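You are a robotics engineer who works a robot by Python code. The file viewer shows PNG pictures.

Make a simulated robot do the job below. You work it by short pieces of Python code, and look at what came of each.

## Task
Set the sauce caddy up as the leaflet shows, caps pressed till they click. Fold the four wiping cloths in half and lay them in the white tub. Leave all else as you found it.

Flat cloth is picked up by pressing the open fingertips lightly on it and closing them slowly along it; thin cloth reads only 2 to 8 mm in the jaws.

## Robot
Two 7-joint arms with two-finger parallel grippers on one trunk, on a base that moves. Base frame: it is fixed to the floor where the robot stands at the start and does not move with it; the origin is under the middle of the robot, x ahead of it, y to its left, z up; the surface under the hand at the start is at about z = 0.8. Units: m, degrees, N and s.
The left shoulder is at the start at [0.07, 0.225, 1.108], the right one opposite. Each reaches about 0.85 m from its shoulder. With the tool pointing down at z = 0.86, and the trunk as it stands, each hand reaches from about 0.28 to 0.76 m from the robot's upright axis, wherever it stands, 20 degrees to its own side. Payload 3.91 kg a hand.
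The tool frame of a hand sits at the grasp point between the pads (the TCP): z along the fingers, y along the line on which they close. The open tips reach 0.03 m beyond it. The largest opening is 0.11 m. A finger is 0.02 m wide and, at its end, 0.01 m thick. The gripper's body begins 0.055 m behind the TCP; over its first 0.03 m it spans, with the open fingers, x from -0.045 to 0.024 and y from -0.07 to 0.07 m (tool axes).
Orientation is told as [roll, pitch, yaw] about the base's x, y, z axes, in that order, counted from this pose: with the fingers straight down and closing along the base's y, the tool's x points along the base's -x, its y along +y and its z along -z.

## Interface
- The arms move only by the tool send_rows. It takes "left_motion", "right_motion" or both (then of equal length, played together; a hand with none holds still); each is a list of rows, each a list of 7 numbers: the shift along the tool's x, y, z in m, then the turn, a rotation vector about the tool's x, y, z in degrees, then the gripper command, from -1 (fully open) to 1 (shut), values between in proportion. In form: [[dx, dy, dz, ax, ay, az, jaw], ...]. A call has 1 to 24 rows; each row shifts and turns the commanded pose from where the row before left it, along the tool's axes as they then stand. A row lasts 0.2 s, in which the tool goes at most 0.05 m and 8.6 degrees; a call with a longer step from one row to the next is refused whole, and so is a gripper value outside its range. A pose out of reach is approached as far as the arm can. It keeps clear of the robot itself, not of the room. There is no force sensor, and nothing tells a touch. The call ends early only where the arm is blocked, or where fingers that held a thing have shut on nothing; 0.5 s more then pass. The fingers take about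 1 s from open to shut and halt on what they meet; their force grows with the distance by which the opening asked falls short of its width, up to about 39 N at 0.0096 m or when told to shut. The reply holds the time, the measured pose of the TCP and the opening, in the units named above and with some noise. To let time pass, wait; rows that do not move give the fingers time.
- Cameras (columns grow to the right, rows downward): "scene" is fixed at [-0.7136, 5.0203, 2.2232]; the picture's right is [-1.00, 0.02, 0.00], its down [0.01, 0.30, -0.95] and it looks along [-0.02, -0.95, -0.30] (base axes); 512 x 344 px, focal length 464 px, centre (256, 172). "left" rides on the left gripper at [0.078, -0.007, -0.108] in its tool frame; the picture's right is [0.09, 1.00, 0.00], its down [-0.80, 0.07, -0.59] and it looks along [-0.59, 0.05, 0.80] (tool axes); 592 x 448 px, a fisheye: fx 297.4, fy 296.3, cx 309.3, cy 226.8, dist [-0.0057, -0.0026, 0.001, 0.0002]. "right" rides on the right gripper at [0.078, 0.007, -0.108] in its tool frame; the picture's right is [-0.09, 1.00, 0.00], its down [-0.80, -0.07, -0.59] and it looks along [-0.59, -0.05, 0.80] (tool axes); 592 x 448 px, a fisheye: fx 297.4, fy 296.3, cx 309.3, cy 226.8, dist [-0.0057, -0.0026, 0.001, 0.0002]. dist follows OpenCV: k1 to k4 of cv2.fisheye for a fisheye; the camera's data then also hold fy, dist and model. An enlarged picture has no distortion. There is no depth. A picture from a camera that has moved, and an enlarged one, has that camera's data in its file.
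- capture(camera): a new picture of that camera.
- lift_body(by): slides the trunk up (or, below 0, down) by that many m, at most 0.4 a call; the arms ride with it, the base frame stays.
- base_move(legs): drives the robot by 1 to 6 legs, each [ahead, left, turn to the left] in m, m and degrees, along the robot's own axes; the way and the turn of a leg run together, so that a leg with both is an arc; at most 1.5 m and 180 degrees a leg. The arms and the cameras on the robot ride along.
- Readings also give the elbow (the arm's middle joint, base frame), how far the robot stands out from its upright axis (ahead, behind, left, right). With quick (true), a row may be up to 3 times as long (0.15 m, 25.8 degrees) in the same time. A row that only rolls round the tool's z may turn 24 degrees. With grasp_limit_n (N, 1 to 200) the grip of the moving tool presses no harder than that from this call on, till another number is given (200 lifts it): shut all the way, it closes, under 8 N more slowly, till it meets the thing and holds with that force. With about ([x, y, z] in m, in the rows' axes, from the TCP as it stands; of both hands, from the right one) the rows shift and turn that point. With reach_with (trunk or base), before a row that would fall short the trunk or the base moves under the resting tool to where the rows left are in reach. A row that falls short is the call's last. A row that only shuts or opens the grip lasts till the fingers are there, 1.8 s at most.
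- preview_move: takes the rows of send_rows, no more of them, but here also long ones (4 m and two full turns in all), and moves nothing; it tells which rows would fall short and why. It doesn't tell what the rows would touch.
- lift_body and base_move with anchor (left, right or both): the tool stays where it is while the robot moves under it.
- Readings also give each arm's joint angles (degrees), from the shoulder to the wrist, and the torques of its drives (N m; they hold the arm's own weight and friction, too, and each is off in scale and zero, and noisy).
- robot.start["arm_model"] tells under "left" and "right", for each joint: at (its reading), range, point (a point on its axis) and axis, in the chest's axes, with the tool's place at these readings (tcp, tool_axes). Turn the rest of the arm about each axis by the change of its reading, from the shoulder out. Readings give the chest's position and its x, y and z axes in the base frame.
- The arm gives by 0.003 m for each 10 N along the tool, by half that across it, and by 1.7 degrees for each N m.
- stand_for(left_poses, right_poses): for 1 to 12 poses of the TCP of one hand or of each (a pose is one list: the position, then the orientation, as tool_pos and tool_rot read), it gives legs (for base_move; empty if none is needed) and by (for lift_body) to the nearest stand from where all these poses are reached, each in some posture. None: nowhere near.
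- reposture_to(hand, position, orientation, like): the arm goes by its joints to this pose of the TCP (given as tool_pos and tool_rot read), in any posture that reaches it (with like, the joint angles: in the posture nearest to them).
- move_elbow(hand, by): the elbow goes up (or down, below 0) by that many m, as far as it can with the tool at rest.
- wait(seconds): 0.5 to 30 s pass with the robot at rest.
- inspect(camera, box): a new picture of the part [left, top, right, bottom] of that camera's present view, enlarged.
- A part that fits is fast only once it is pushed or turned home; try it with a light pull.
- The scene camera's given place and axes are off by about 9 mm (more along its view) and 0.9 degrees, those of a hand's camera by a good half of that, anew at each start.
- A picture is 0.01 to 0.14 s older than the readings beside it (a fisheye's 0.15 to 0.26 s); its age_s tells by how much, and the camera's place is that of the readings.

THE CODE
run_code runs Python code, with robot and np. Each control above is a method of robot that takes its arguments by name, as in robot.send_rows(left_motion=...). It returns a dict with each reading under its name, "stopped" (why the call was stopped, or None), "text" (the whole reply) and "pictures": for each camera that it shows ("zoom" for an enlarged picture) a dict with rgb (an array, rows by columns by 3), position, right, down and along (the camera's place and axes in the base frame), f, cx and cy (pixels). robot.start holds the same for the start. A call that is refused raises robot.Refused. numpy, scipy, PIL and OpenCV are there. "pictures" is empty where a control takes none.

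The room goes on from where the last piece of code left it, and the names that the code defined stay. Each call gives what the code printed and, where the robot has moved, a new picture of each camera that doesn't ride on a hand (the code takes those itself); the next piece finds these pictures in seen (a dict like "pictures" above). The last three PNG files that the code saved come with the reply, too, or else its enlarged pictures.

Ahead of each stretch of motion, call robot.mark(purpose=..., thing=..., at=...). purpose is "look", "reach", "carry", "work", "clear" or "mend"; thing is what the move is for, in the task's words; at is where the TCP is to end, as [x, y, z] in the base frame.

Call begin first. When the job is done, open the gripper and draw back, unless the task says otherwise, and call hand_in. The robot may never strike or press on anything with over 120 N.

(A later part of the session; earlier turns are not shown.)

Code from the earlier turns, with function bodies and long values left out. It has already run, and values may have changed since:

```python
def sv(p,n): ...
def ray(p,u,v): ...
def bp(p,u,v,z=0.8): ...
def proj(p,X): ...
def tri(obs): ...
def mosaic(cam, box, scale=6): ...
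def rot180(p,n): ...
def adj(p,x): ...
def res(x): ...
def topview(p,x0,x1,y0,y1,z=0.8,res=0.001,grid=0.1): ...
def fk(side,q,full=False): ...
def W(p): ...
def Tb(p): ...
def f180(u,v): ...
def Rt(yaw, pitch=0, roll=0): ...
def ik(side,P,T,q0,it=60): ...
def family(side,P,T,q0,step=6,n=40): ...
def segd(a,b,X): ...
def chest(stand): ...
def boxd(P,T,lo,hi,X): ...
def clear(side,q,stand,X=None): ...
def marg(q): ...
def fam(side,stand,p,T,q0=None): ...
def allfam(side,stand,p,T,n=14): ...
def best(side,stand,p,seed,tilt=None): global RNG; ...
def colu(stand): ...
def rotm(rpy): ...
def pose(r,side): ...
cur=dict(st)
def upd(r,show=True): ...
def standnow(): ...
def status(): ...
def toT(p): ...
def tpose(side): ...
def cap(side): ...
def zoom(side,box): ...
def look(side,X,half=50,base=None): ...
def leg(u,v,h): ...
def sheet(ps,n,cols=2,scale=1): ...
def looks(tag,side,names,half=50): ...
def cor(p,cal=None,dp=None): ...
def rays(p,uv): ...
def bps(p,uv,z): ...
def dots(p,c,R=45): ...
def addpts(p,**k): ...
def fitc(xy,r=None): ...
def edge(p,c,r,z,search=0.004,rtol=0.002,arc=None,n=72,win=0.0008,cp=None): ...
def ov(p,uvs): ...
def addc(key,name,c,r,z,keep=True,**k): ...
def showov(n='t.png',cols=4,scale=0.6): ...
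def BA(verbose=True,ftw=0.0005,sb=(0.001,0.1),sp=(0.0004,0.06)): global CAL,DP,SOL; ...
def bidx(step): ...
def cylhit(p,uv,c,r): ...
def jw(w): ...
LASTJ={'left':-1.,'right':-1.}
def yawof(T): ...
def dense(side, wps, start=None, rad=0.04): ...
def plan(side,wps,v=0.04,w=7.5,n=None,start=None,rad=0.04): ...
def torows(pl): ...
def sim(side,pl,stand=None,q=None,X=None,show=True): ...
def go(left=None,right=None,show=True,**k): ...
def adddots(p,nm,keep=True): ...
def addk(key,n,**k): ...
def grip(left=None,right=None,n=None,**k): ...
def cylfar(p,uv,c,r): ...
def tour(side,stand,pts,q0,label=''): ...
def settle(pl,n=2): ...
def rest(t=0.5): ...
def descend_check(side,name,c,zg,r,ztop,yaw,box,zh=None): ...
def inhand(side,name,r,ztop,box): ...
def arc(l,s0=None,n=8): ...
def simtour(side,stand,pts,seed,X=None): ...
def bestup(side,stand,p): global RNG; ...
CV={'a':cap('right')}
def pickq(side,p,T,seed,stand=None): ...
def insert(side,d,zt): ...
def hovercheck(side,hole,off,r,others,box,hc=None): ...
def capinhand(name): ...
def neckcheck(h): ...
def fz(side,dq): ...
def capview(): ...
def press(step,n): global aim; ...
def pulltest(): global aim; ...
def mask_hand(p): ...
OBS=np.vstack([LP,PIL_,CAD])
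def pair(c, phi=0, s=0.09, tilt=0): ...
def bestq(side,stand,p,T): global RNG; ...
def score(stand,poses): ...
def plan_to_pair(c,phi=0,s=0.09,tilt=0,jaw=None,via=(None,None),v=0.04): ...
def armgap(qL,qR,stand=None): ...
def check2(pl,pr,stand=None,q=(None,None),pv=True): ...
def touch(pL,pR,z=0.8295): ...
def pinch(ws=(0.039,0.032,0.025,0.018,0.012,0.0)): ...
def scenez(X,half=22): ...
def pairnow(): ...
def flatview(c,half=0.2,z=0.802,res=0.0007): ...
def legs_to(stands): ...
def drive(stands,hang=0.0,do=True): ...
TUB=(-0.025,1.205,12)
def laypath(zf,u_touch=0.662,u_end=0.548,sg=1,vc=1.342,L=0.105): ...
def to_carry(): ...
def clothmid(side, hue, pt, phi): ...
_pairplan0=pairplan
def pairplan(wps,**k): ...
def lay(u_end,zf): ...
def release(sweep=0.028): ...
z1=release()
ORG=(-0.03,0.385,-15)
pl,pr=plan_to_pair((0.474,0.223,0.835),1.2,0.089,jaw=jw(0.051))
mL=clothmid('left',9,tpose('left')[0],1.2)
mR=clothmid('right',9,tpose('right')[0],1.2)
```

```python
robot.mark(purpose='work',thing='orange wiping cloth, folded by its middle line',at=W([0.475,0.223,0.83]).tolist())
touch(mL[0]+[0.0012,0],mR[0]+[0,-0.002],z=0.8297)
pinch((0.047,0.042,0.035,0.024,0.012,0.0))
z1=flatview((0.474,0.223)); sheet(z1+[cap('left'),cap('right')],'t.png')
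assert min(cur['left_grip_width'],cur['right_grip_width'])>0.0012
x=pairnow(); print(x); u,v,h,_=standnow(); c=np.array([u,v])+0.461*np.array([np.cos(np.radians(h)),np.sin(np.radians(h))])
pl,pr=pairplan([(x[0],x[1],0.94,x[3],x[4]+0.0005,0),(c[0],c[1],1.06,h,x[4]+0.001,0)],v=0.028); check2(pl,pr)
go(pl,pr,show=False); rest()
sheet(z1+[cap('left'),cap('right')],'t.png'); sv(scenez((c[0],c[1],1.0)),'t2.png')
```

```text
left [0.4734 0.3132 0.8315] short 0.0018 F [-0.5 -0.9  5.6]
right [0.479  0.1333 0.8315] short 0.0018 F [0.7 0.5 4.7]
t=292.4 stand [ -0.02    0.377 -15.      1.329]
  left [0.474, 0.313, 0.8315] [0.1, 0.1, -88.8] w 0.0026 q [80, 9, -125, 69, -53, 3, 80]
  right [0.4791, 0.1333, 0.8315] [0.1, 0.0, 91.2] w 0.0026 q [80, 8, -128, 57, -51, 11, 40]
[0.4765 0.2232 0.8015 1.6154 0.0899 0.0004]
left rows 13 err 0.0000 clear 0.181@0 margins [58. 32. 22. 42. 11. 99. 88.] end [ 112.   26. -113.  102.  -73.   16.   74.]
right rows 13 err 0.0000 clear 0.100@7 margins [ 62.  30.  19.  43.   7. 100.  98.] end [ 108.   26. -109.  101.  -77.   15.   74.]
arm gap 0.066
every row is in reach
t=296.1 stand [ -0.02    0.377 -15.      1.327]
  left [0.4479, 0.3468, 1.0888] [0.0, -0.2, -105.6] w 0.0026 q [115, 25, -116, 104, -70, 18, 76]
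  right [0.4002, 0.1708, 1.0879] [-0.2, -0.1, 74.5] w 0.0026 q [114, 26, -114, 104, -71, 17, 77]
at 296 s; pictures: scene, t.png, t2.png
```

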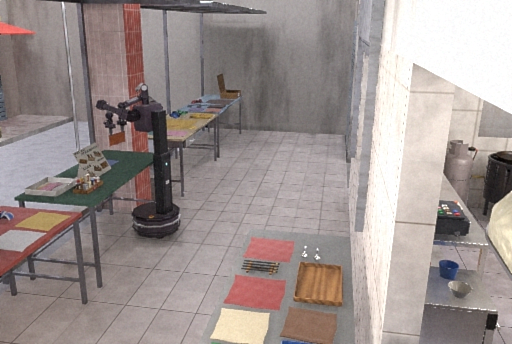

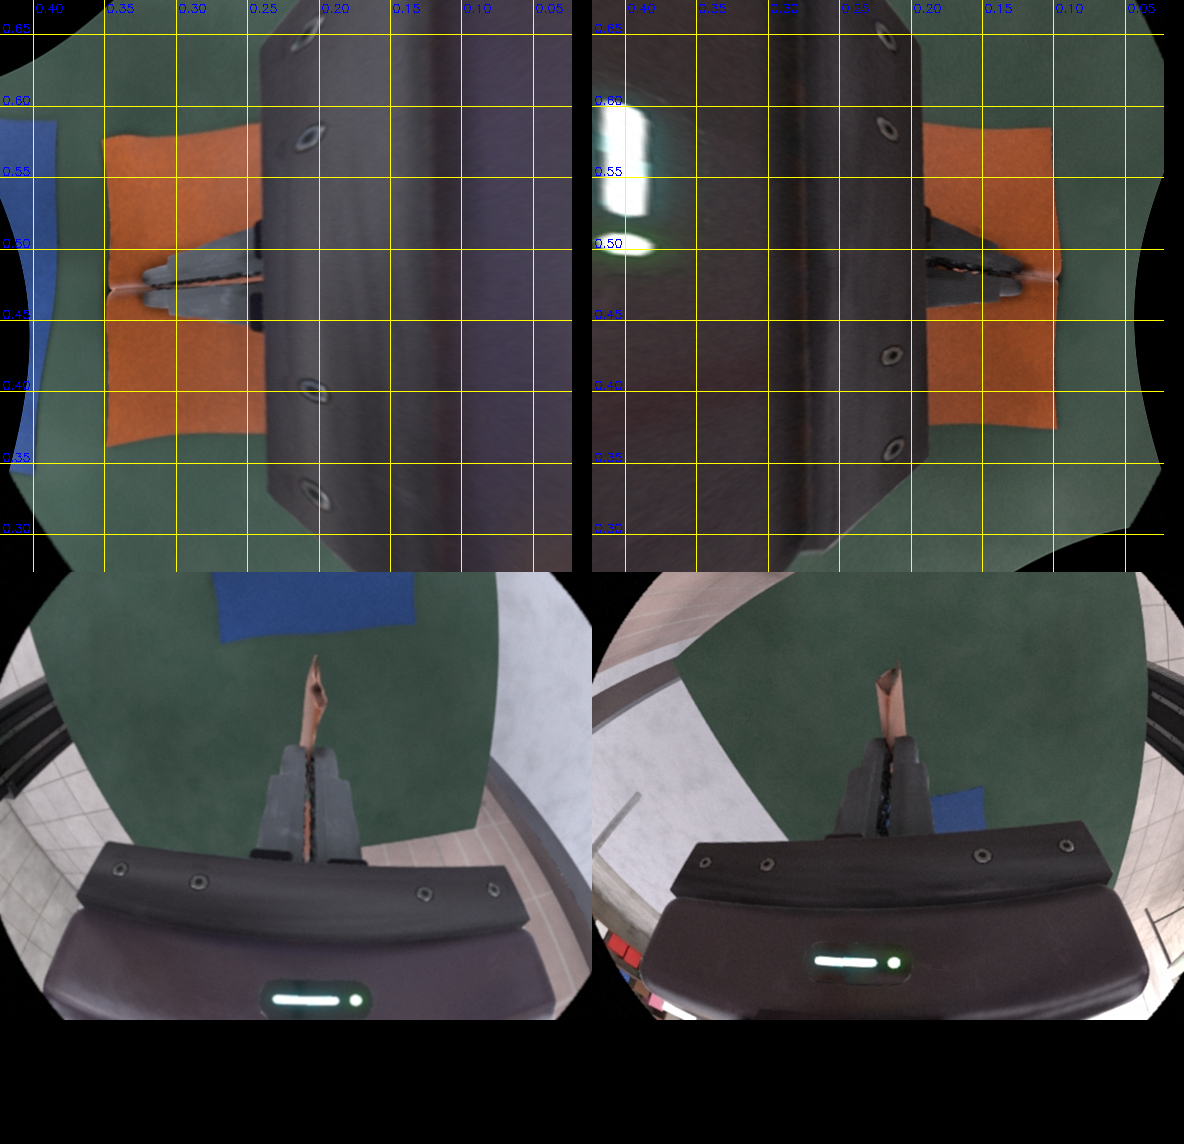

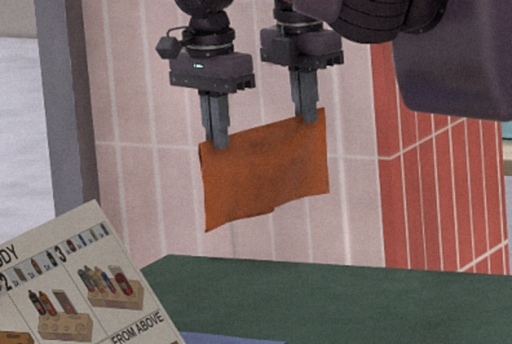

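```python
robot.mark(purpose='carry',thing='folded orange cloth to the white tub',at=W([0.488,1.342,0.855]).tolist())
drive([(-0.21,0.6,-10),(-0.23,1.18,12),TUB],hang=0.108)
sheet(flatview((0.55,1.34),z=0.81)+[cap('left'),cap('right')],'t.png'); print(pairnow())
# height of the pile's near edge, from both hand cameras and the scene
sv(scenez((0.55,1.34,0.83),14),'t2.png')
```

```text
arms 0.105 cloth 0.035 column -0.054 base-legs 0.050 [[-0.233, 0.176, 5.0], [-0.01, 0.584, 22.0], [0.206, -0.018, 0.0]]
t=303.9 stand [-0.031  1.211 11.9    1.327]
  left [0.4068, 1.3988, 1.0878] [-0.1, -0.2, -78.7] w 0.0026 q [115, 25, -116, 104, -70, 18, 76]
  right [0.444, 1.2202, 1.087] [-0.1, -0.1, 101.4] w 0.0026 q [114, 26, -114, 104, -71, 17, 77]
[ 0.4254  1.3095  1.0574 11.7928  0.0911 -0.0005]
at 305 s; pictures: scene, t.png, t2.png
```

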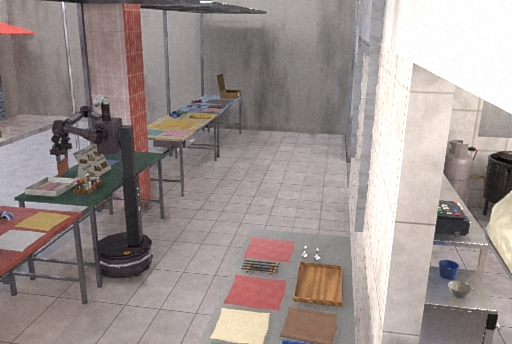

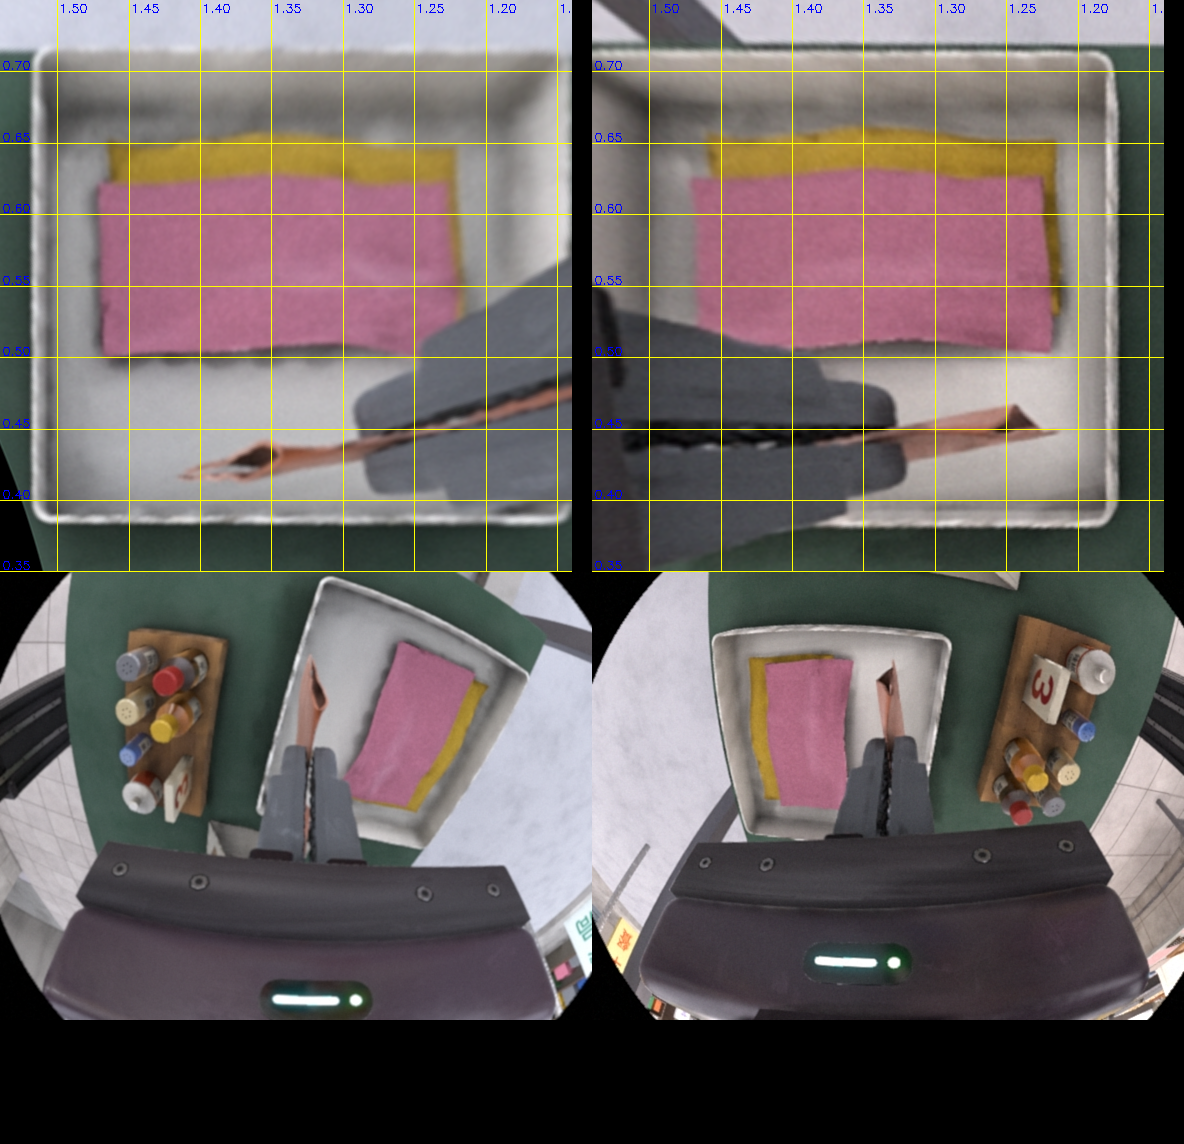

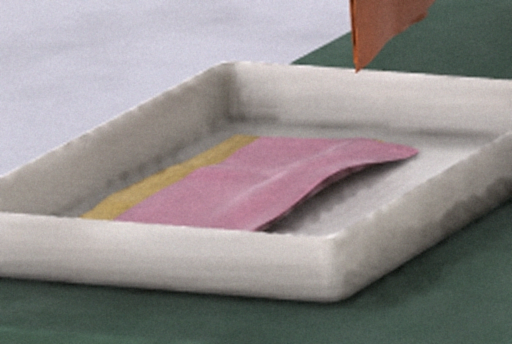

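```python
lay(0.499,0.813)
```

```text
left rows 11 err 0.0000 clear 0.155@0 margins [56. 33. 19. 43. 14. 96. 98.] end [  94.   10. -128.   61.  -42.    6.   47.]
right rows 11 err 0.0000 clear 0.087@7 margins [57. 32. 20. 43. 13. 97. 89.] end [  95.    9. -127.   69.  -52.   -4.   76.]
arm gap 0.071
every row is in reach
left rows 12 err 0.0000 clear 0.098@12 margins [ 76.  33.  14.  59.  42. 101. 122.] end [  86.   19. -133.   81.  -32.  -14.   50.]
right rows 12 err 0.0000 clear 0.050@12 margins [75. 32. 17. 63. 32. 94. 86.] end [  85.    9. -130.   81.  -48.  -21.   86.]
arm gap 0.080
t=311.7 stand [-0.031  1.211 11.9    1.327]
  left [0.4872, 1.4321, 0.8528] [21.8, 0.2, -90.4] w 0.0026 q [83, 23, -125, 83, -37, -18, 46]
  right [0.4869, 1.2501, 0.8518] [-22.1, -0.4, 89.7] w 0.0026 q [84, 12, -127, 84, -49, -25, 85]
[ 0.4983  1.3412  0.8245 -0.0532  0.0909 21.9511] [np.float64(0.09), np.float64(0.04)]
at 312 s; pictures: scene, t.png, t2.png
```

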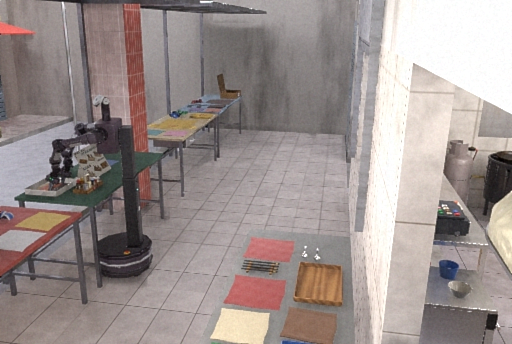

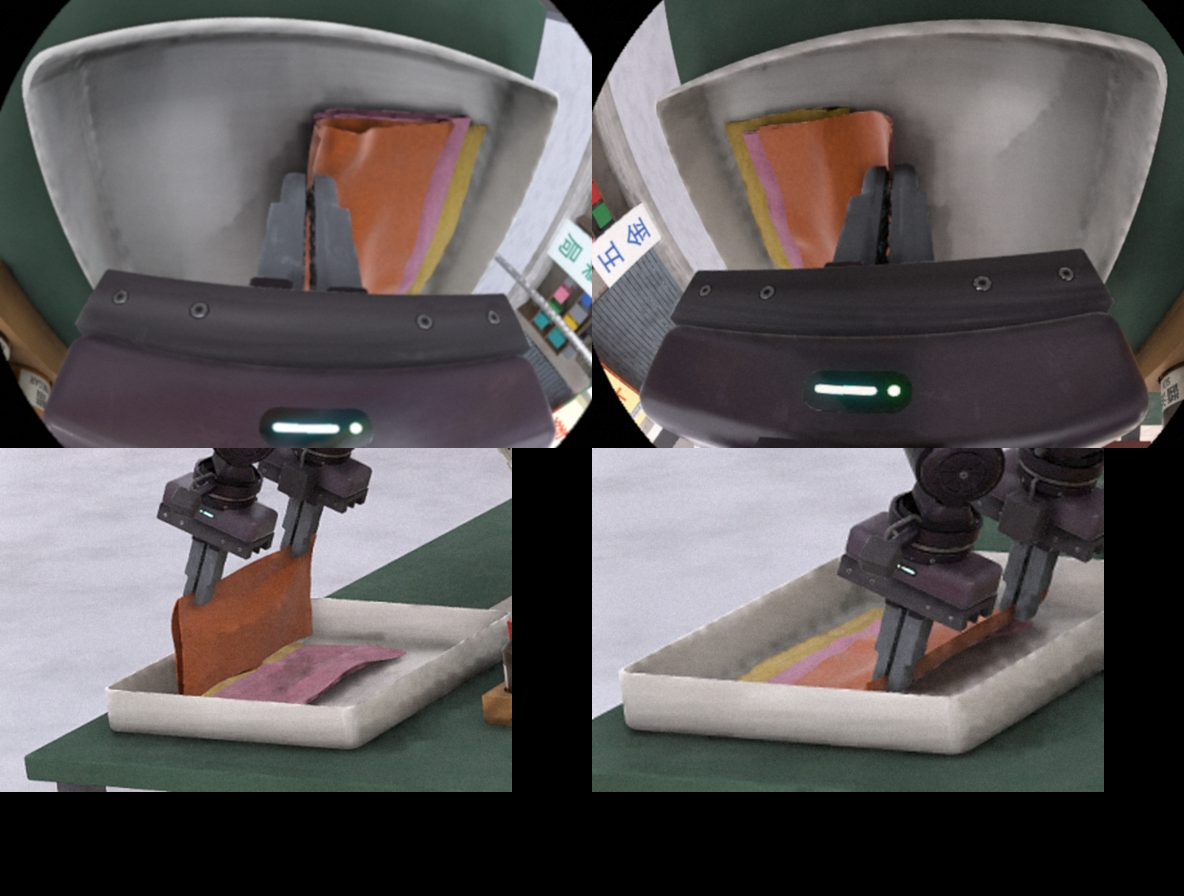

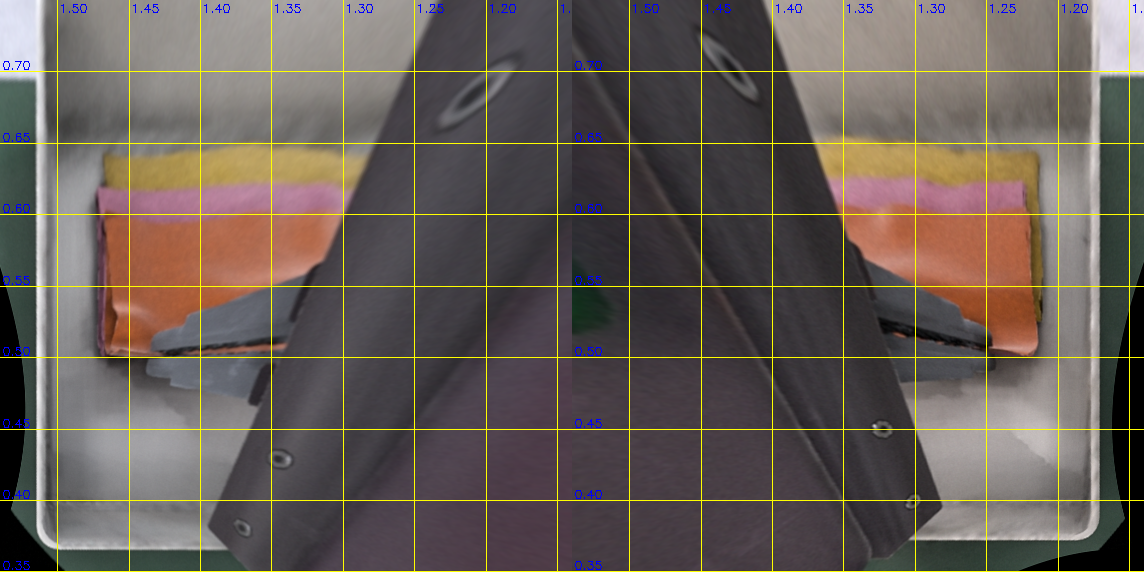

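```python
robot.mark(purpose='clear',thing='folded orange cloth',at=W([0.47,1.35,0.93]).tolist())
z1=release(0.026)
sheet(flatview((0.55,1.34),z=0.812)+[scenez((0.57,1.34,0.83),15),cap('right')],'t2.png')
# blue cloth: fold line along u; its middle line runs from (0.352,0.523) to (0.603,0.507)
def bestpair(stand,ps):
    r=[bestq(s,stand,*pt) for s,pt in zip(('left','right'),pair(*ps))]
    if any(a[1] is None for a in r): return -99,0,0,None
    return min(a[0] for a in r),min(a[2] for a in r),armgap(r[0][1],r[1][1]),[a[1].round(0) for a in r]
out=[]
for h in(10,20,30,40):
  for v in(0.36,0.40,0.45,0.5):
    for gap in(0.05,0.08):
        u=-gap-colu((0,0,h,0)); st_=(u,v,h,1.327)
        m,c,g,q=bestpair(st_,((0.478,0.515,0.80),86.5,0.088)); out.append((min(m/20,c/0.05,g/0.05),np.round(st_,3),round(m),round(c,3),round(g,3),q))
out.sort(key=lambda a:-a[0])
for o in out[:6]: print(o)
out=[]
for h in(-10,0,10,20):
  for v in(0.36,0.42,0.5):
    u=-0.06-colu((0,0,h,0)); st_=(u,v,h,1.327)
    m,c,g,q=bestpair(st_,((0.477,0.507,0.80),-3,0.082)); out.append((min(m/20,c/0.05,g/0.05),np.round(st_,3),round(m),round(c,3),round(g,3),q))
out.sort(key=lambda a:-a[0])
for o in out[:3]: print(o)
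```

```text
left rows 8 err 0.0000 clear 0.080@3 margins [ 77.  46.  21.  56.  31.  96. 123.] end [  93.   27. -121.   88.  -53.   -4.   49.]
right rows 8 err 0.0000 clear 0.042@3 margins [79. 34. 20. 56. 22. 90. 84.] end [  91.   14. -118.   88.  -62.   -9.   87.]
arm gap 0.084
every row is in reach
t=315.0 stand [-0.031  1.211 11.9    1.329]
  left [0.4626, 1.4454, 0.9346] [11.0, 0.0, -90.4] w 0.0215 q [91, 29, -117, 90, -56, -8, 48]
  right [0.462, 1.2619, 0.9335] [-11.4, -0.3, 89.7] w 0.0215 q [92, 16, -118, 92, -62, -11, 88]
(np.float64(0.777404107154045), array([-0.024,  0.45 , 20.   ,  1.327]), 17, np.float64(0.066), np.float64(0.039), [array([  68.,   -6., -109.,   63.,  -65.,  -12.,  136.]), array([  75.,    9., -120.,   44.,  -57.,   12.,  -24.])])
(np.float64(0.6547965466295769), array([-0.04 ,  0.36 , 30.   ,  1.327]), 15, np.float64(0.066), np.float64(0.033), [array([ 64.,  -8., -99.,  49., -69., -16., 113.]), array([  75.,    5., -127.,   33.,  -54.,   22.,  -17.])])
(np.float64(0.5582095736564753), array([-0.024,  0.5  , 20.   ,  1.327]), 11, np.float64(0.066), np.float64(0.044), [array([ 57., -12., -91.,  52., -73., -28., 126.]), array([  77.,   19., -119.,   54.,  -55.,    8.,  -25.])])
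(np.float64(0.5418976587130049), array([-0.04 ,  0.4  , 30.   ,  1.327]), 11, np.float64(0.066), np.float64(0.056), [array([ 54., -12., -81.,  44., -73., -35., 104.]), array([  75.,   16., -119.,   45.,  -57.,   12.,  -21.])])
(np.float64(0.5382644643331347), array([-0.009,  0.5  , 10.   ,  1.327]), 21, np.float64(0.066), np.float64(0.027), [array([  71.,   -1., -113.,   73.,  -63.,  -11.,  151.]), array([  75.,    2., -122.,   41.,  -57.,   13.,  -29.])])
(np.float64(0.38766637784341473), array([-0.024,  0.4  , 20.   ,  1.327]), 14, np.float64(0.066), np.float64(0.019), [array([  73.,    1., -115.,   69.,  -61.,   -7.,  137.]), array([  73.,   -5., -129.,   28.,  -56.,   23.,  -21.])])
(np.float64(0.6484708099237174), array([-0.034,  0.36 , 20.   ,  1.327]), 17, np.float64(0.032), np.float64(0.053), [array([  71.,   -6., -115.,   31.,  -62.,    9.,   20.]), array([  78.,   16., -120.,   70.,  -55.,    1.,   80.])])
(np.float64(0.5705833876873714), array([-0.019,  0.36 , 10.   ,  1.327]), 24, np.float64(0.029), np.float64(0.06), [array([  76.,   17., -117.,   60.,  -57.,    3.,   34.]), array([  77.,    1., -121.,   60.,  -57.,    3.,   76.])])
(np.float64(0.5553538551418902), array([-0.019,  0.42 , 10.   ,  1.327]), 25, np.float64(0.028), np.float64(0.064), [array([  75.,   10., -115.,   58.,  -59.,    1.,   39.]), array([  75.,   14., -115.,   70.,  -58.,   -4.,   71.])])
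at 315 s; pictures: scene, t2.png
```

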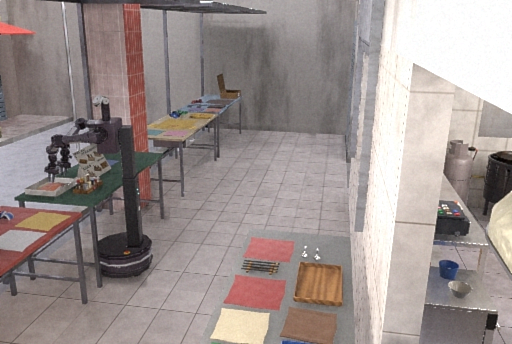

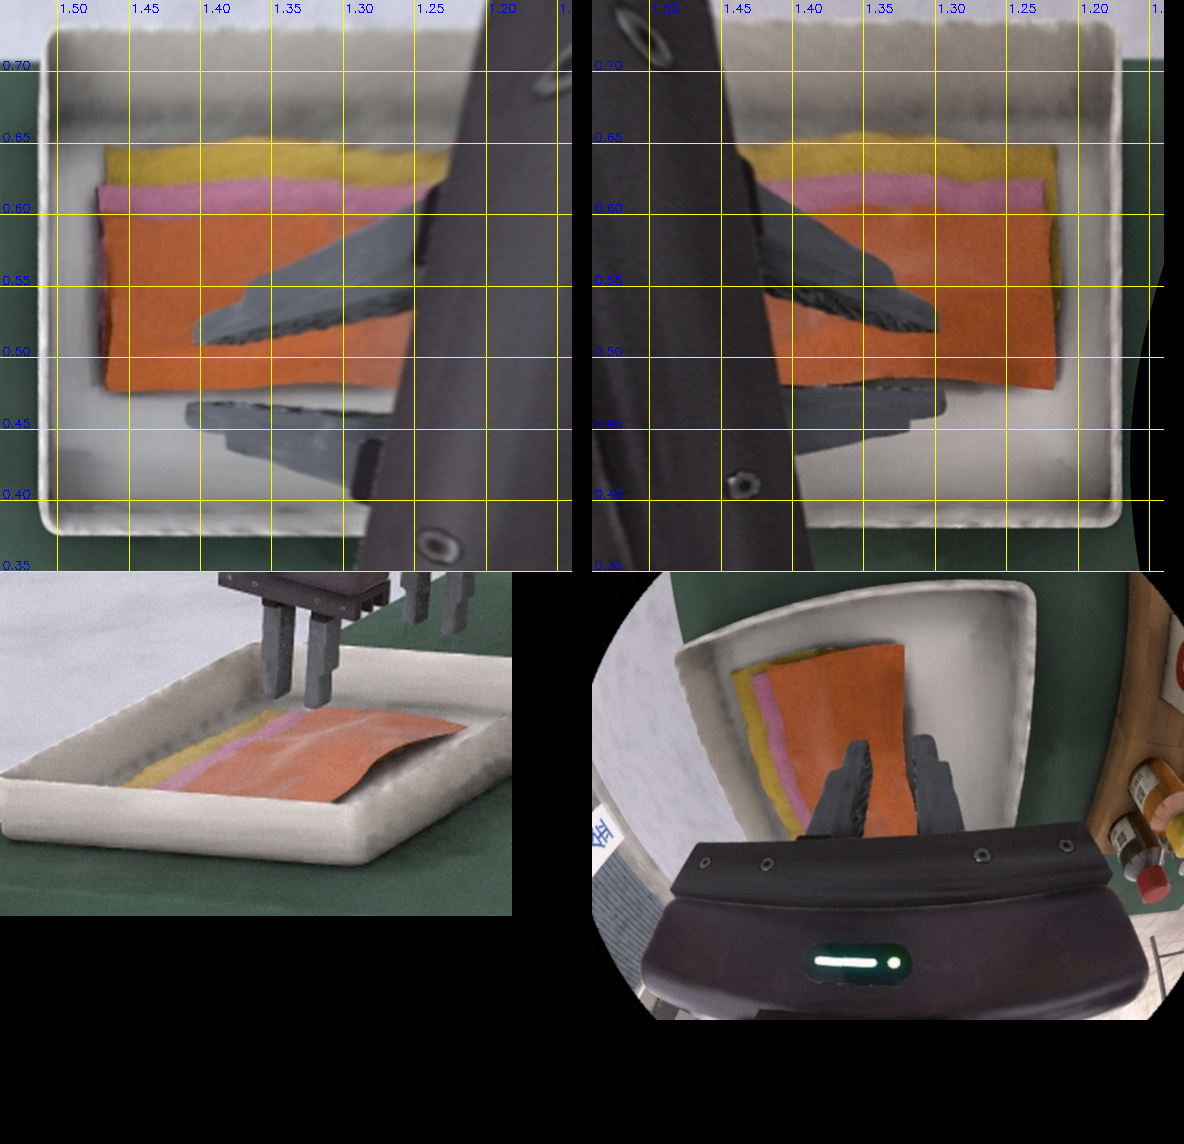

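```python
def carrypose(st_,z=1.04,d=0.40,s=0.089):
    u,v,h,_=st_; return (u+d*np.cos(np.radians(h)),v+d*np.sin(np.radians(h)),z,h,s,0)
for BS in[(-0.026,0.45,20,1.327),(-0.03,0.46,24,1.327),(-0.018,0.47,16,1.327)]:
    cp=carrypose(BS); q0=[bestq(s,BS,*pt)[1] for s,pt in zip(('left','right'),pair(cp[:3],cp[3],cp[4]))]
    print(BS)
    pin=_pairplan0([(0.44,0.51,0.95,65,0.089,0),(0.478,0.515,0.835,86.5,0.089,0),(0.478,0.515,0.80,86.5,0.089,0)],start=cp,v=0.04,w=7)
    q=check2(*pin,stand=BS,q=q0)
    pout=_pairplan0([(0.478,0.515,0.93,86.5,0.089,0),(0.41,0.52,1.02,55,0.089,0),carrypose(BS,1.06)],start=(0.478,0.515,0.80,86.5,0.089,0),v=0.03,w=6)
    check2(*pout,stand=BS,q=q)
```

```text
(-0.026, 0.45, 20, 1.327)
left rows 13 err 0.0000 clear 0.029@4 margins [ 52.  13.  23.  27.  20. 100.  24.] end [  77.  -10. -124.   66.  -56.    1.  147.]
right rows 13 err 0.0000 clear 0.099@3 margins [52. 27.  2. 28. 20. 89. 85.] end [  83.    4. -145.   50.  -39.   26.   -4.]
arm gap 0.034
left rows 18 err 0.0000 clear 0.053@13 margins [52. 13. 23. 27. 15. 99. 20.] end [ 118.   28. -116.  117.  -68.   16.   86.]
right rows 18 err 0.0000 clear 0.101@6 margins [53. 27.  2. 28. 15. 89. 86.] end [ 117.   27. -115.  116.  -69.   16.   86.]
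arm gap 0.034
(-0.03, 0.46, 24, 1.327)
left rows 13 err 0.0000 clear 0.029@5 margins [ 52.   5.  22.  27.  20. 100.  26.] end [  76.  -18. -125.   58.  -57.    4.  144.]
right rows 13 err 0.0000 clear 0.072@3 margins [52. 35.  2. 28. 20. 92. 85.] end [  86.   12. -145.   57.  -38.   23.   -3.]
arm gap 0.044
left rows 18 err 0.0000 clear 0.054@11 margins [53.  5. 22. 27. 15. 99. 23.] end [ 117.   28. -116.  117.  -68.   16.   86.]
right rows 18 err 0.0000 clear 0.089@18 margins [50. 35.  2. 28. 17. 92. 85.] end [ 119.   27. -117.  116.  -67.   17.   87.]
arm gap 0.044
(-0.018, 0.47, 16, 1.327)
left rows 14 err 0.0000 clear 0.020@4 margins [ 52.  15.  23.  27.  20. 100.  19.] end [  78.   -8. -124.   70.  -56.   -1.  152.]
right rows 14 err 0.0000 clear 0.107@4 margins [52. 24.  2. 28. 20. 89. 85.] end [  83.    1. -145.   50.  -39.   26.   -6.]
arm gap 0.031
left rows 19 err 0.0000 clear 0.042@16 margins [53. 15. 23. 27. 15. 99. 15.] end [ 117.   28. -116.  117.  -68.   16.   86.]
right rows 19 err 0.0000 clear 0.101@6 margins [53. 24.  2. 28. 15. 89. 86.] end [ 117.   27. -115.  116.  -69.   16.   86.]
arm gap 0.031
at 315 s; pictures: none, as the robot has not moved
```

```python
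BS=(-0.03,0.445,21,1.327); cp=carrypose(BS); q0=[bestq(s,BS,*pt)[1] for s,pt in zip(('left','right'),pair(cp[:3],cp[3],cp[4]))]
WIN=[(0.37,0.505,0.99,52,0.089,0),(0.45,0.505,0.91,80,0.089,0),(0.478,0.515,0.835,86.5,0.089,0)]
WOUT=[(0.475,0.51,0.92,86.5,0.089,0),(0.39,0.50,1.0,60,0.089,0)]
q=check2(*_pairplan0(WIN+[(0.478,0.515,0.80,86.5,0.089,0)],start=cp,v=0.04,w=7),stand=BS,q=q0)
check2(*_pairplan0(WOUT+[carrypose(BS,1.06)],start=(0.478,0.515,0.80,86.5,0.089,0),v=0.03,w=6),stand=BS,q=q)
robot.mark(purpose='reach',thing='blue wiping cloth',at=W([0.478,0.515,0.83]).tolist())
x=pairnow(); c=carrypose(standnow())
pl,pr=plan_to_pair(c[:3],c[3],c[4],0,jw(0.051),via=[[(p,T,None)] for p,T in pair((x[0]-0.02,x[1],1.01),4,0.09,4)],v=0.04)
check2(pl,pr); go(pl,pr,show=False)
drive([(-0.17,1.15,8),(-0.17,0.56,14),BS[:3]])
sheet(flatview((0.47,0.5),0.22,res=0.00075)+[cap('left'),cap('right')],'t.png')
```

```text
left rows 14 err 0.0000 clear 0.059@2 margins [ 52.  11.  21.  27.  20. 100.  23.] end [  78.  -12. -126.   64.  -55.    3.  146.]
right rows 14 err 0.0000 clear 0.104@9 margins [52. 27.  2. 28. 20. 89. 85.] end [  83.    4. -145.   49.  -39.   26.   -4.]
arm gap 0.034
left rows 18 err 0.0000 clear 0.066@14 margins [51. 11. 21. 27. 17. 98. 20.] end [ 119.   28. -118.  117.  -67.   17.   87.]
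right rows 18 err 0.0000 clear 0.102@6 margins [52. 27.  2. 28. 16. 89. 85.] end [ 118.   27. -116.  116.  -68.   17.   87.]
arm gap 0.034
left rows 7 err 0.0000 clear 0.117@0 margins [ 67.  51.  30.  30.   5. 108.  90.] end [ 103.   31. -104.  114.  -79.    7.   82.]
right rows 7 err 0.0000 clear 0.052@0 margins [ 64.  37.  29.  30.   8. 106.  85.] end [ 106.   30. -107.  114.  -76.    9.   84.]
arm gap 0.072
every row is in reach
arms 0.067 cloth 9.000 column -0.054 base-legs 0.058 [[-0.148, -0.036, -3.9], [-0.113, -0.579, 6.0], [0.099, -0.152, 7.0]]
t=323.7 stand [-0.02   0.442 21.5    1.328]
  left [0.321, 0.6683, 1.0697] [-0.1, 0.2, -68.7] w 0.0513 q [113, 28, -114, 118, -70, 12, 87]
  right [0.3867, 0.504, 1.0696] [0.3, 0.1, 111.3] w 0.0513 q [114, 29, -114, 118, -69, 12, 87]
at 324 s; pictures: scene, t.png
```

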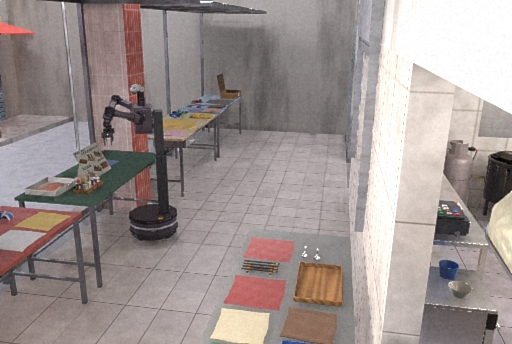

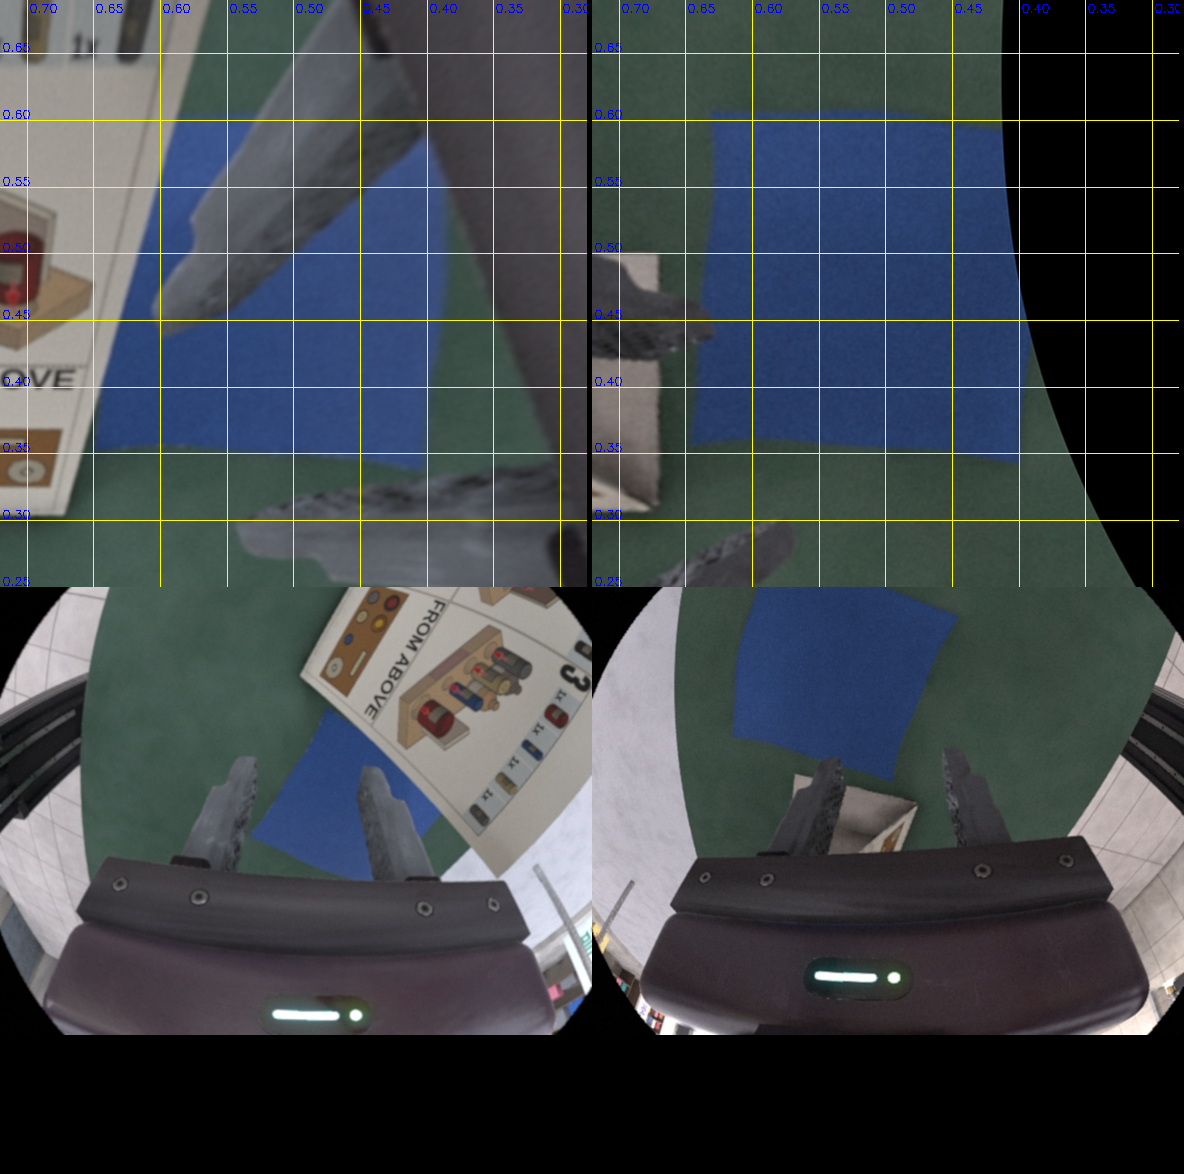

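```python
WIN[-1]=(0.48,0.514,0.835,86.0,0.088,0)
pl,pr=pairplan(WIN,v=0.04,w=7); check2(pl,pr)
go(pl,pr,show=False); rest()
print([round(clear(k,cur[k+'_joint angles'],standnow(),OBS),3) for k in('left','right')],armgap(cur['left_joint angles'],cur['right_joint angles']))
mL=clothmid('left',111,tpose('left')[0],86); mR=clothmid('right',111,tpose('right')[0],86)
sheet(flatview((0.48,0.514))+[scenez((0.45,0.5,1.0),30)],'t.png')
```

```text
left rows 13 err 0.0000 clear 0.051@0 margins [ 58.  15.  28.  28.  14. 103.  25.] end [  80.   -8. -119.   71.  -61.   -0.  145.]
right rows 13 err 0.0000 clear 0.104@9 margins [57. 32.  7. 29. 15. 93. 87.] end [  89.    9. -140.   59.  -44.   22.   -4.]
arm gap 0.038
every row is in reach
t=327.3 stand [-0.02   0.442 21.5    1.329]
  left [0.3922, 0.5197, 0.8652] [0.3, 0.0, -4.4] w 0.0513 q [80, -8, -118, 73, -62, -2, 147]
  right [0.5677, 0.5079, 0.8646] [-0.1, 0.1, 175.5] w 0.0513 q [84, 15, -125, 60, -55, 12, -14]
[np.float64(0.071), np.float64(0.125)] 0.04989983481460136
left edges [-0.1212  0.1233] mid 0.001 to the side edge 0.039
right edges [-0.121   0.1233] mid 0.0011 to the side edge 0.0415
at 327 s; pictures: scene, t.png
```

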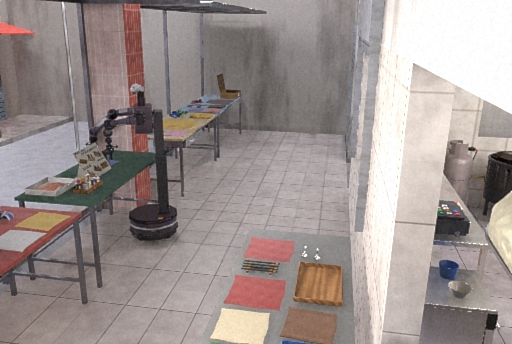

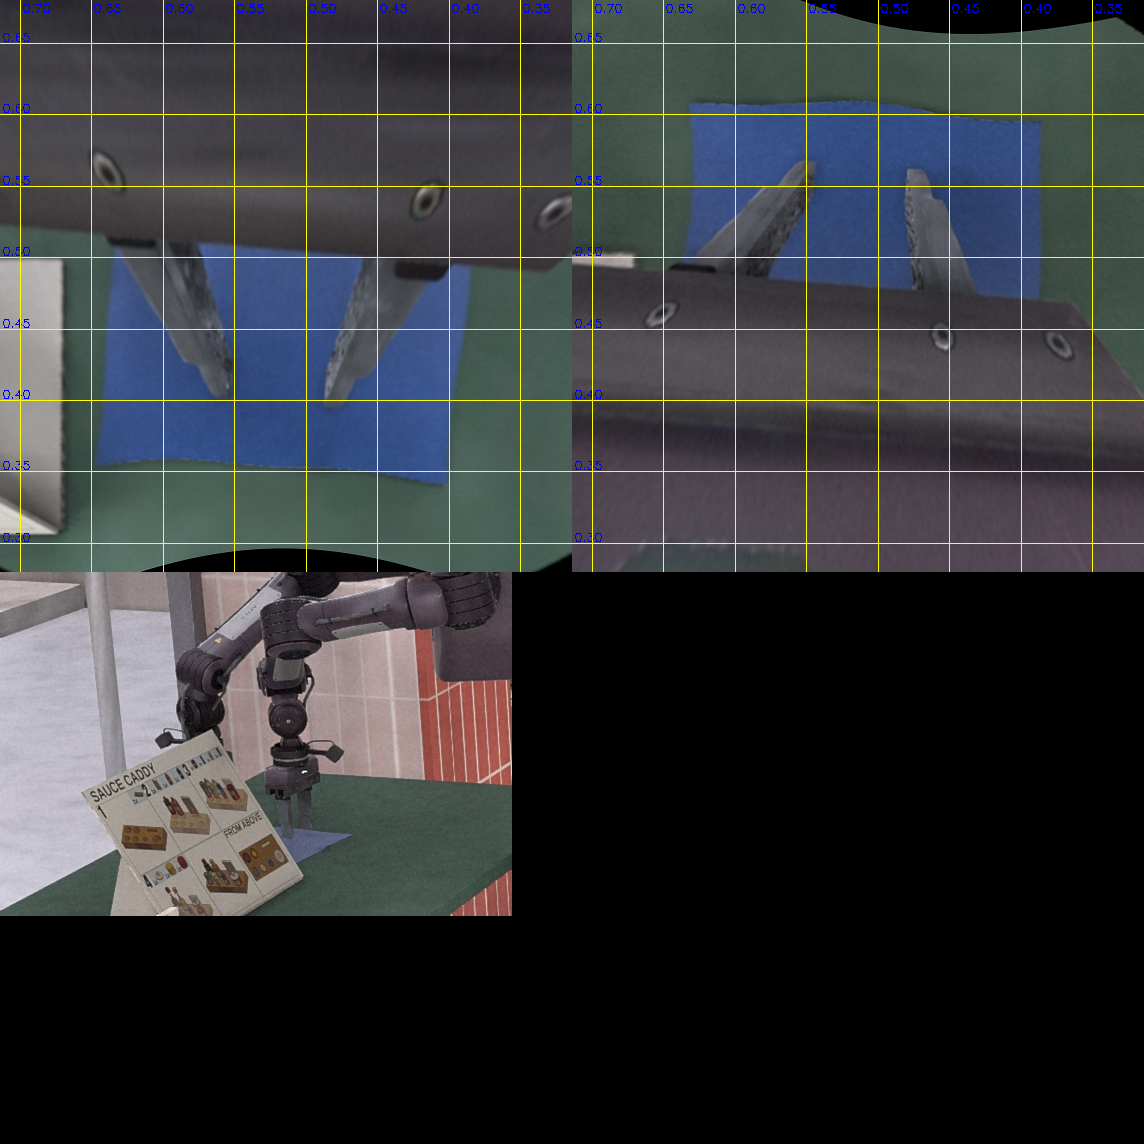

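```python
status()
print(mL,mR)
```

```text
t=327.3 stand [-0.02   0.442 21.5    1.329]
  left [0.3922, 0.5197, 0.8652] [0.3, 0.0, -4.4] w 0.0513 q [80, -8, -118, 73, -62, -2, 147]
  right [0.5677, 0.5079, 0.8646] [-0.1, 0.1, 175.5] w 0.0513 q [84, 15, -125, 60, -55, 12, -14]
(array([0.3923, 0.5207]), np.float64(0.24450000000000022), np.float64(0.039)) (array([0.5678, 0.509 ]), np.float64(0.24425000000000022), np.float64(0.0415))
at 327 s; pictures: none, as the robot has not moved
```

```python
robot.mark(purpose='work',thing='blue wiping cloth, folded by its middle line',at=W([0.48,0.514,0.83]).tolist())
touch(mL[0]+[-0.002,0.0012], mR[0]+[0.003,0], z=0.8297)
pinch((0.047,0.042,0.035,0.024,0.012,0.0))
status()
sheet([cap('left'),cap('right')],'t.png')
```

```text
left [0.3898 0.522  0.8316] short 0.0019 F [-0.3  2.4  7.3]
right [0.571  0.5094 0.8315] short 0.0018 F [-0.8 -0.3  5.7]
t=337.3 stand [-0.02   0.442 21.5    1.328]
  left [0.3902, 0.5216, 0.8315] [-0.2, 0.0, -4.2] w 0.0026 q [74, -7, -117, 68, -61, -6, 141]
  right [0.5713, 0.5091, 0.8315] [0.1, 0.0, 175.8] w 0.0023 q [78, 12, -124, 51, -54, 12, -18]
t=337.3 stand [-0.02   0.442 21.5    1.328]
  left [0.3902, 0.5216, 0.8315] [-0.2, 0.0, -4.2] w 0.0026 q [74, -7, -117, 68, -61, -6, 141]
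  right [0.5713, 0.5091, 0.8315] [0.1, 0.0, 175.8] w 0.0023 q [78, 12, -124, 51, -54, 12, -18]
at 337 s; pictures: scene, t.png
```

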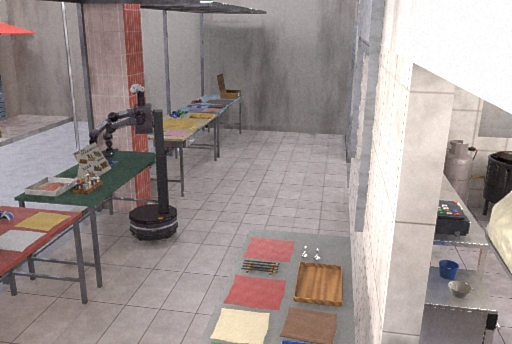

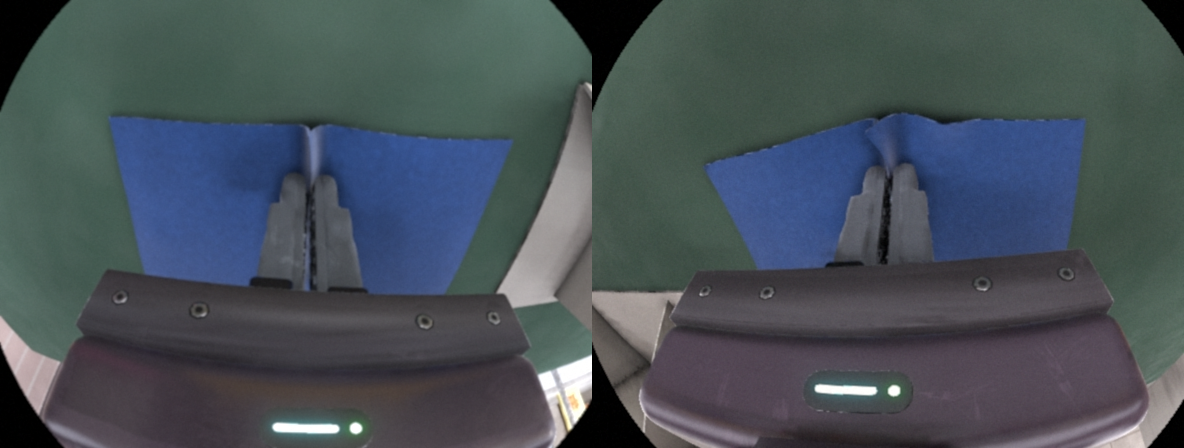

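```python
x=pairnow(); print(x)
pl,pr=pairplan([(0.475,0.51,0.92,x[3],x[4]+0.0005,0),(0.39,0.50,1.0,60,x[4]+0.001,0),carrypose(standnow(),1.06,s=x[4]+0.001)],v=0.03,w=6)
check2(pl,pr)
go(pl,pr,show=False); rest(); status()
x=pairnow(); print(x)
sheet([cap('left'),cap('right'),scenez((x[0],x[1],1.0),22)],'t.png')
```

```text
[ 0.4807  0.5153  0.8015 86.0874  0.0908 -0.15  ]
left rows 18 err 0.0000 clear 0.062@15 margins [ 63.  15.  30.  28.   5. 104.  25.] end [ 107.   32. -104.  115.  -79.   11.   83.]
right rows 18 err 0.0000 clear 0.105@6 margins [ 66.  32.  22.  29.   2. 101.  89.] end [ 104.   31. -101.  115.  -82.   10.   83.]
arm gap 0.045
every row is in reach
t=342.0 stand [-0.02   0.442 21.5    1.328]
  left [0.3188, 0.6738, 1.089] [0.0, 0.6, -68.8] w 0.0026 q [116, 29, -113, 118, -72, 15, 87]
  right [0.3841, 0.5045, 1.0883] [-0.1, 0.1, 111.1] w 0.002 q [116, 29, -113, 119, -71, 15, 88]
t=342.0 stand [-0.02   0.442 21.5    1.328]
  left [0.3188, 0.6738, 1.089] [0.0, 0.6, -68.8] w 0.0026 q [116, 29, -113, 118, -72, 15, 87]
  right [0.3841, 0.5045, 1.0883] [-0.1, 0.1, 111.1] w 0.002 q [116, 29, -113, 119, -71, 15, 88]
[ 0.3515  0.5893  1.0587 21.1037  0.0909  0.0495]
at 342 s; pictures: scene, t.png
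```

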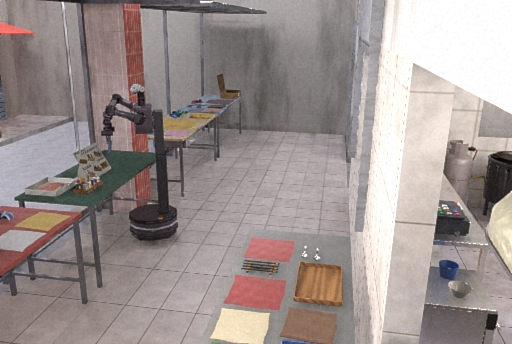

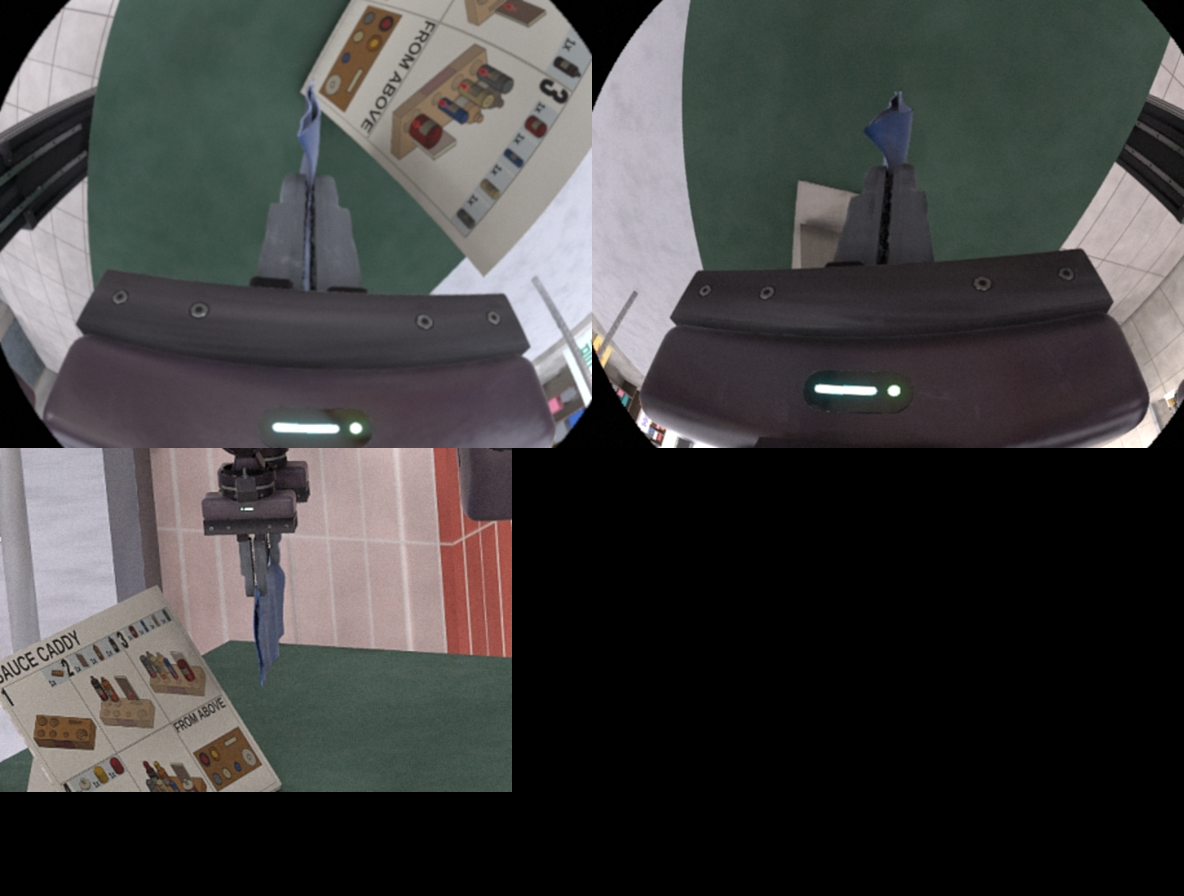

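```python
robot.mark(purpose='carry',thing='blue wiping cloth, to the white tub',at=W([0.476,1.341,0.855]).tolist())
drive([(-0.18,0.56,14),(-0.2,1.18,12),TUB],hang=0.108)
rest(); status(); print(pairnow())
sheet([cap('left'),cap('right'),scenez((0.5,1.34,0.92),22)],'t.png'); sheet(flatview((0.55,1.34),z=0.812),'t2.png')
```

```text
arms 0.071 cloth 0.036 column -0.044 base-legs 0.063 [[-0.116, 0.161, -7.5], [0.12, 0.609, -2.0], [0.176, -0.012, 0.0]]
t=348.9 stand [-0.022  1.214 11.8    1.328]
  left [0.3445, 1.3866, 1.0888] [0.0, 0.3, -78.3] w 0.0026 q [116, 30, -113, 119, -71, 14, 87]
  right [0.3812, 1.2088, 1.0881] [0.0, 0.1, 101.6] w 0.002 q [116, 29, -113, 119, -71, 15, 88]
t=349.5 stand [-0.022  1.214 11.8    1.328]
  left [0.3445, 1.3866, 1.0888] [0.1, 0.3, -78.3] w 0.0026 q [116, 30, -113, 119, -71, 14, 87]
  right [0.3811, 1.2087, 1.0882] [0.0, 0.1, 101.6] w 0.002 q [116, 29, -113, 119, -71, 15, 88]
t=349.5 stand [-0.022  1.214 11.8    1.328]
  left [0.3445, 1.3866, 1.0888] [0.1, 0.3, -78.3] w 0.0026 q [116, 30, -113, 119, -71, 14, 87]
  right [0.3811, 1.2087, 1.0882] [0.0, 0.1, 101.6] w 0.002 q [116, 29, -113, 119, -71, 15, 88]
[ 0.3628  1.2977  1.0585 11.6246  0.0909  0.0498]
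at 350 s; pictures: scene, t.png, t2.png
```

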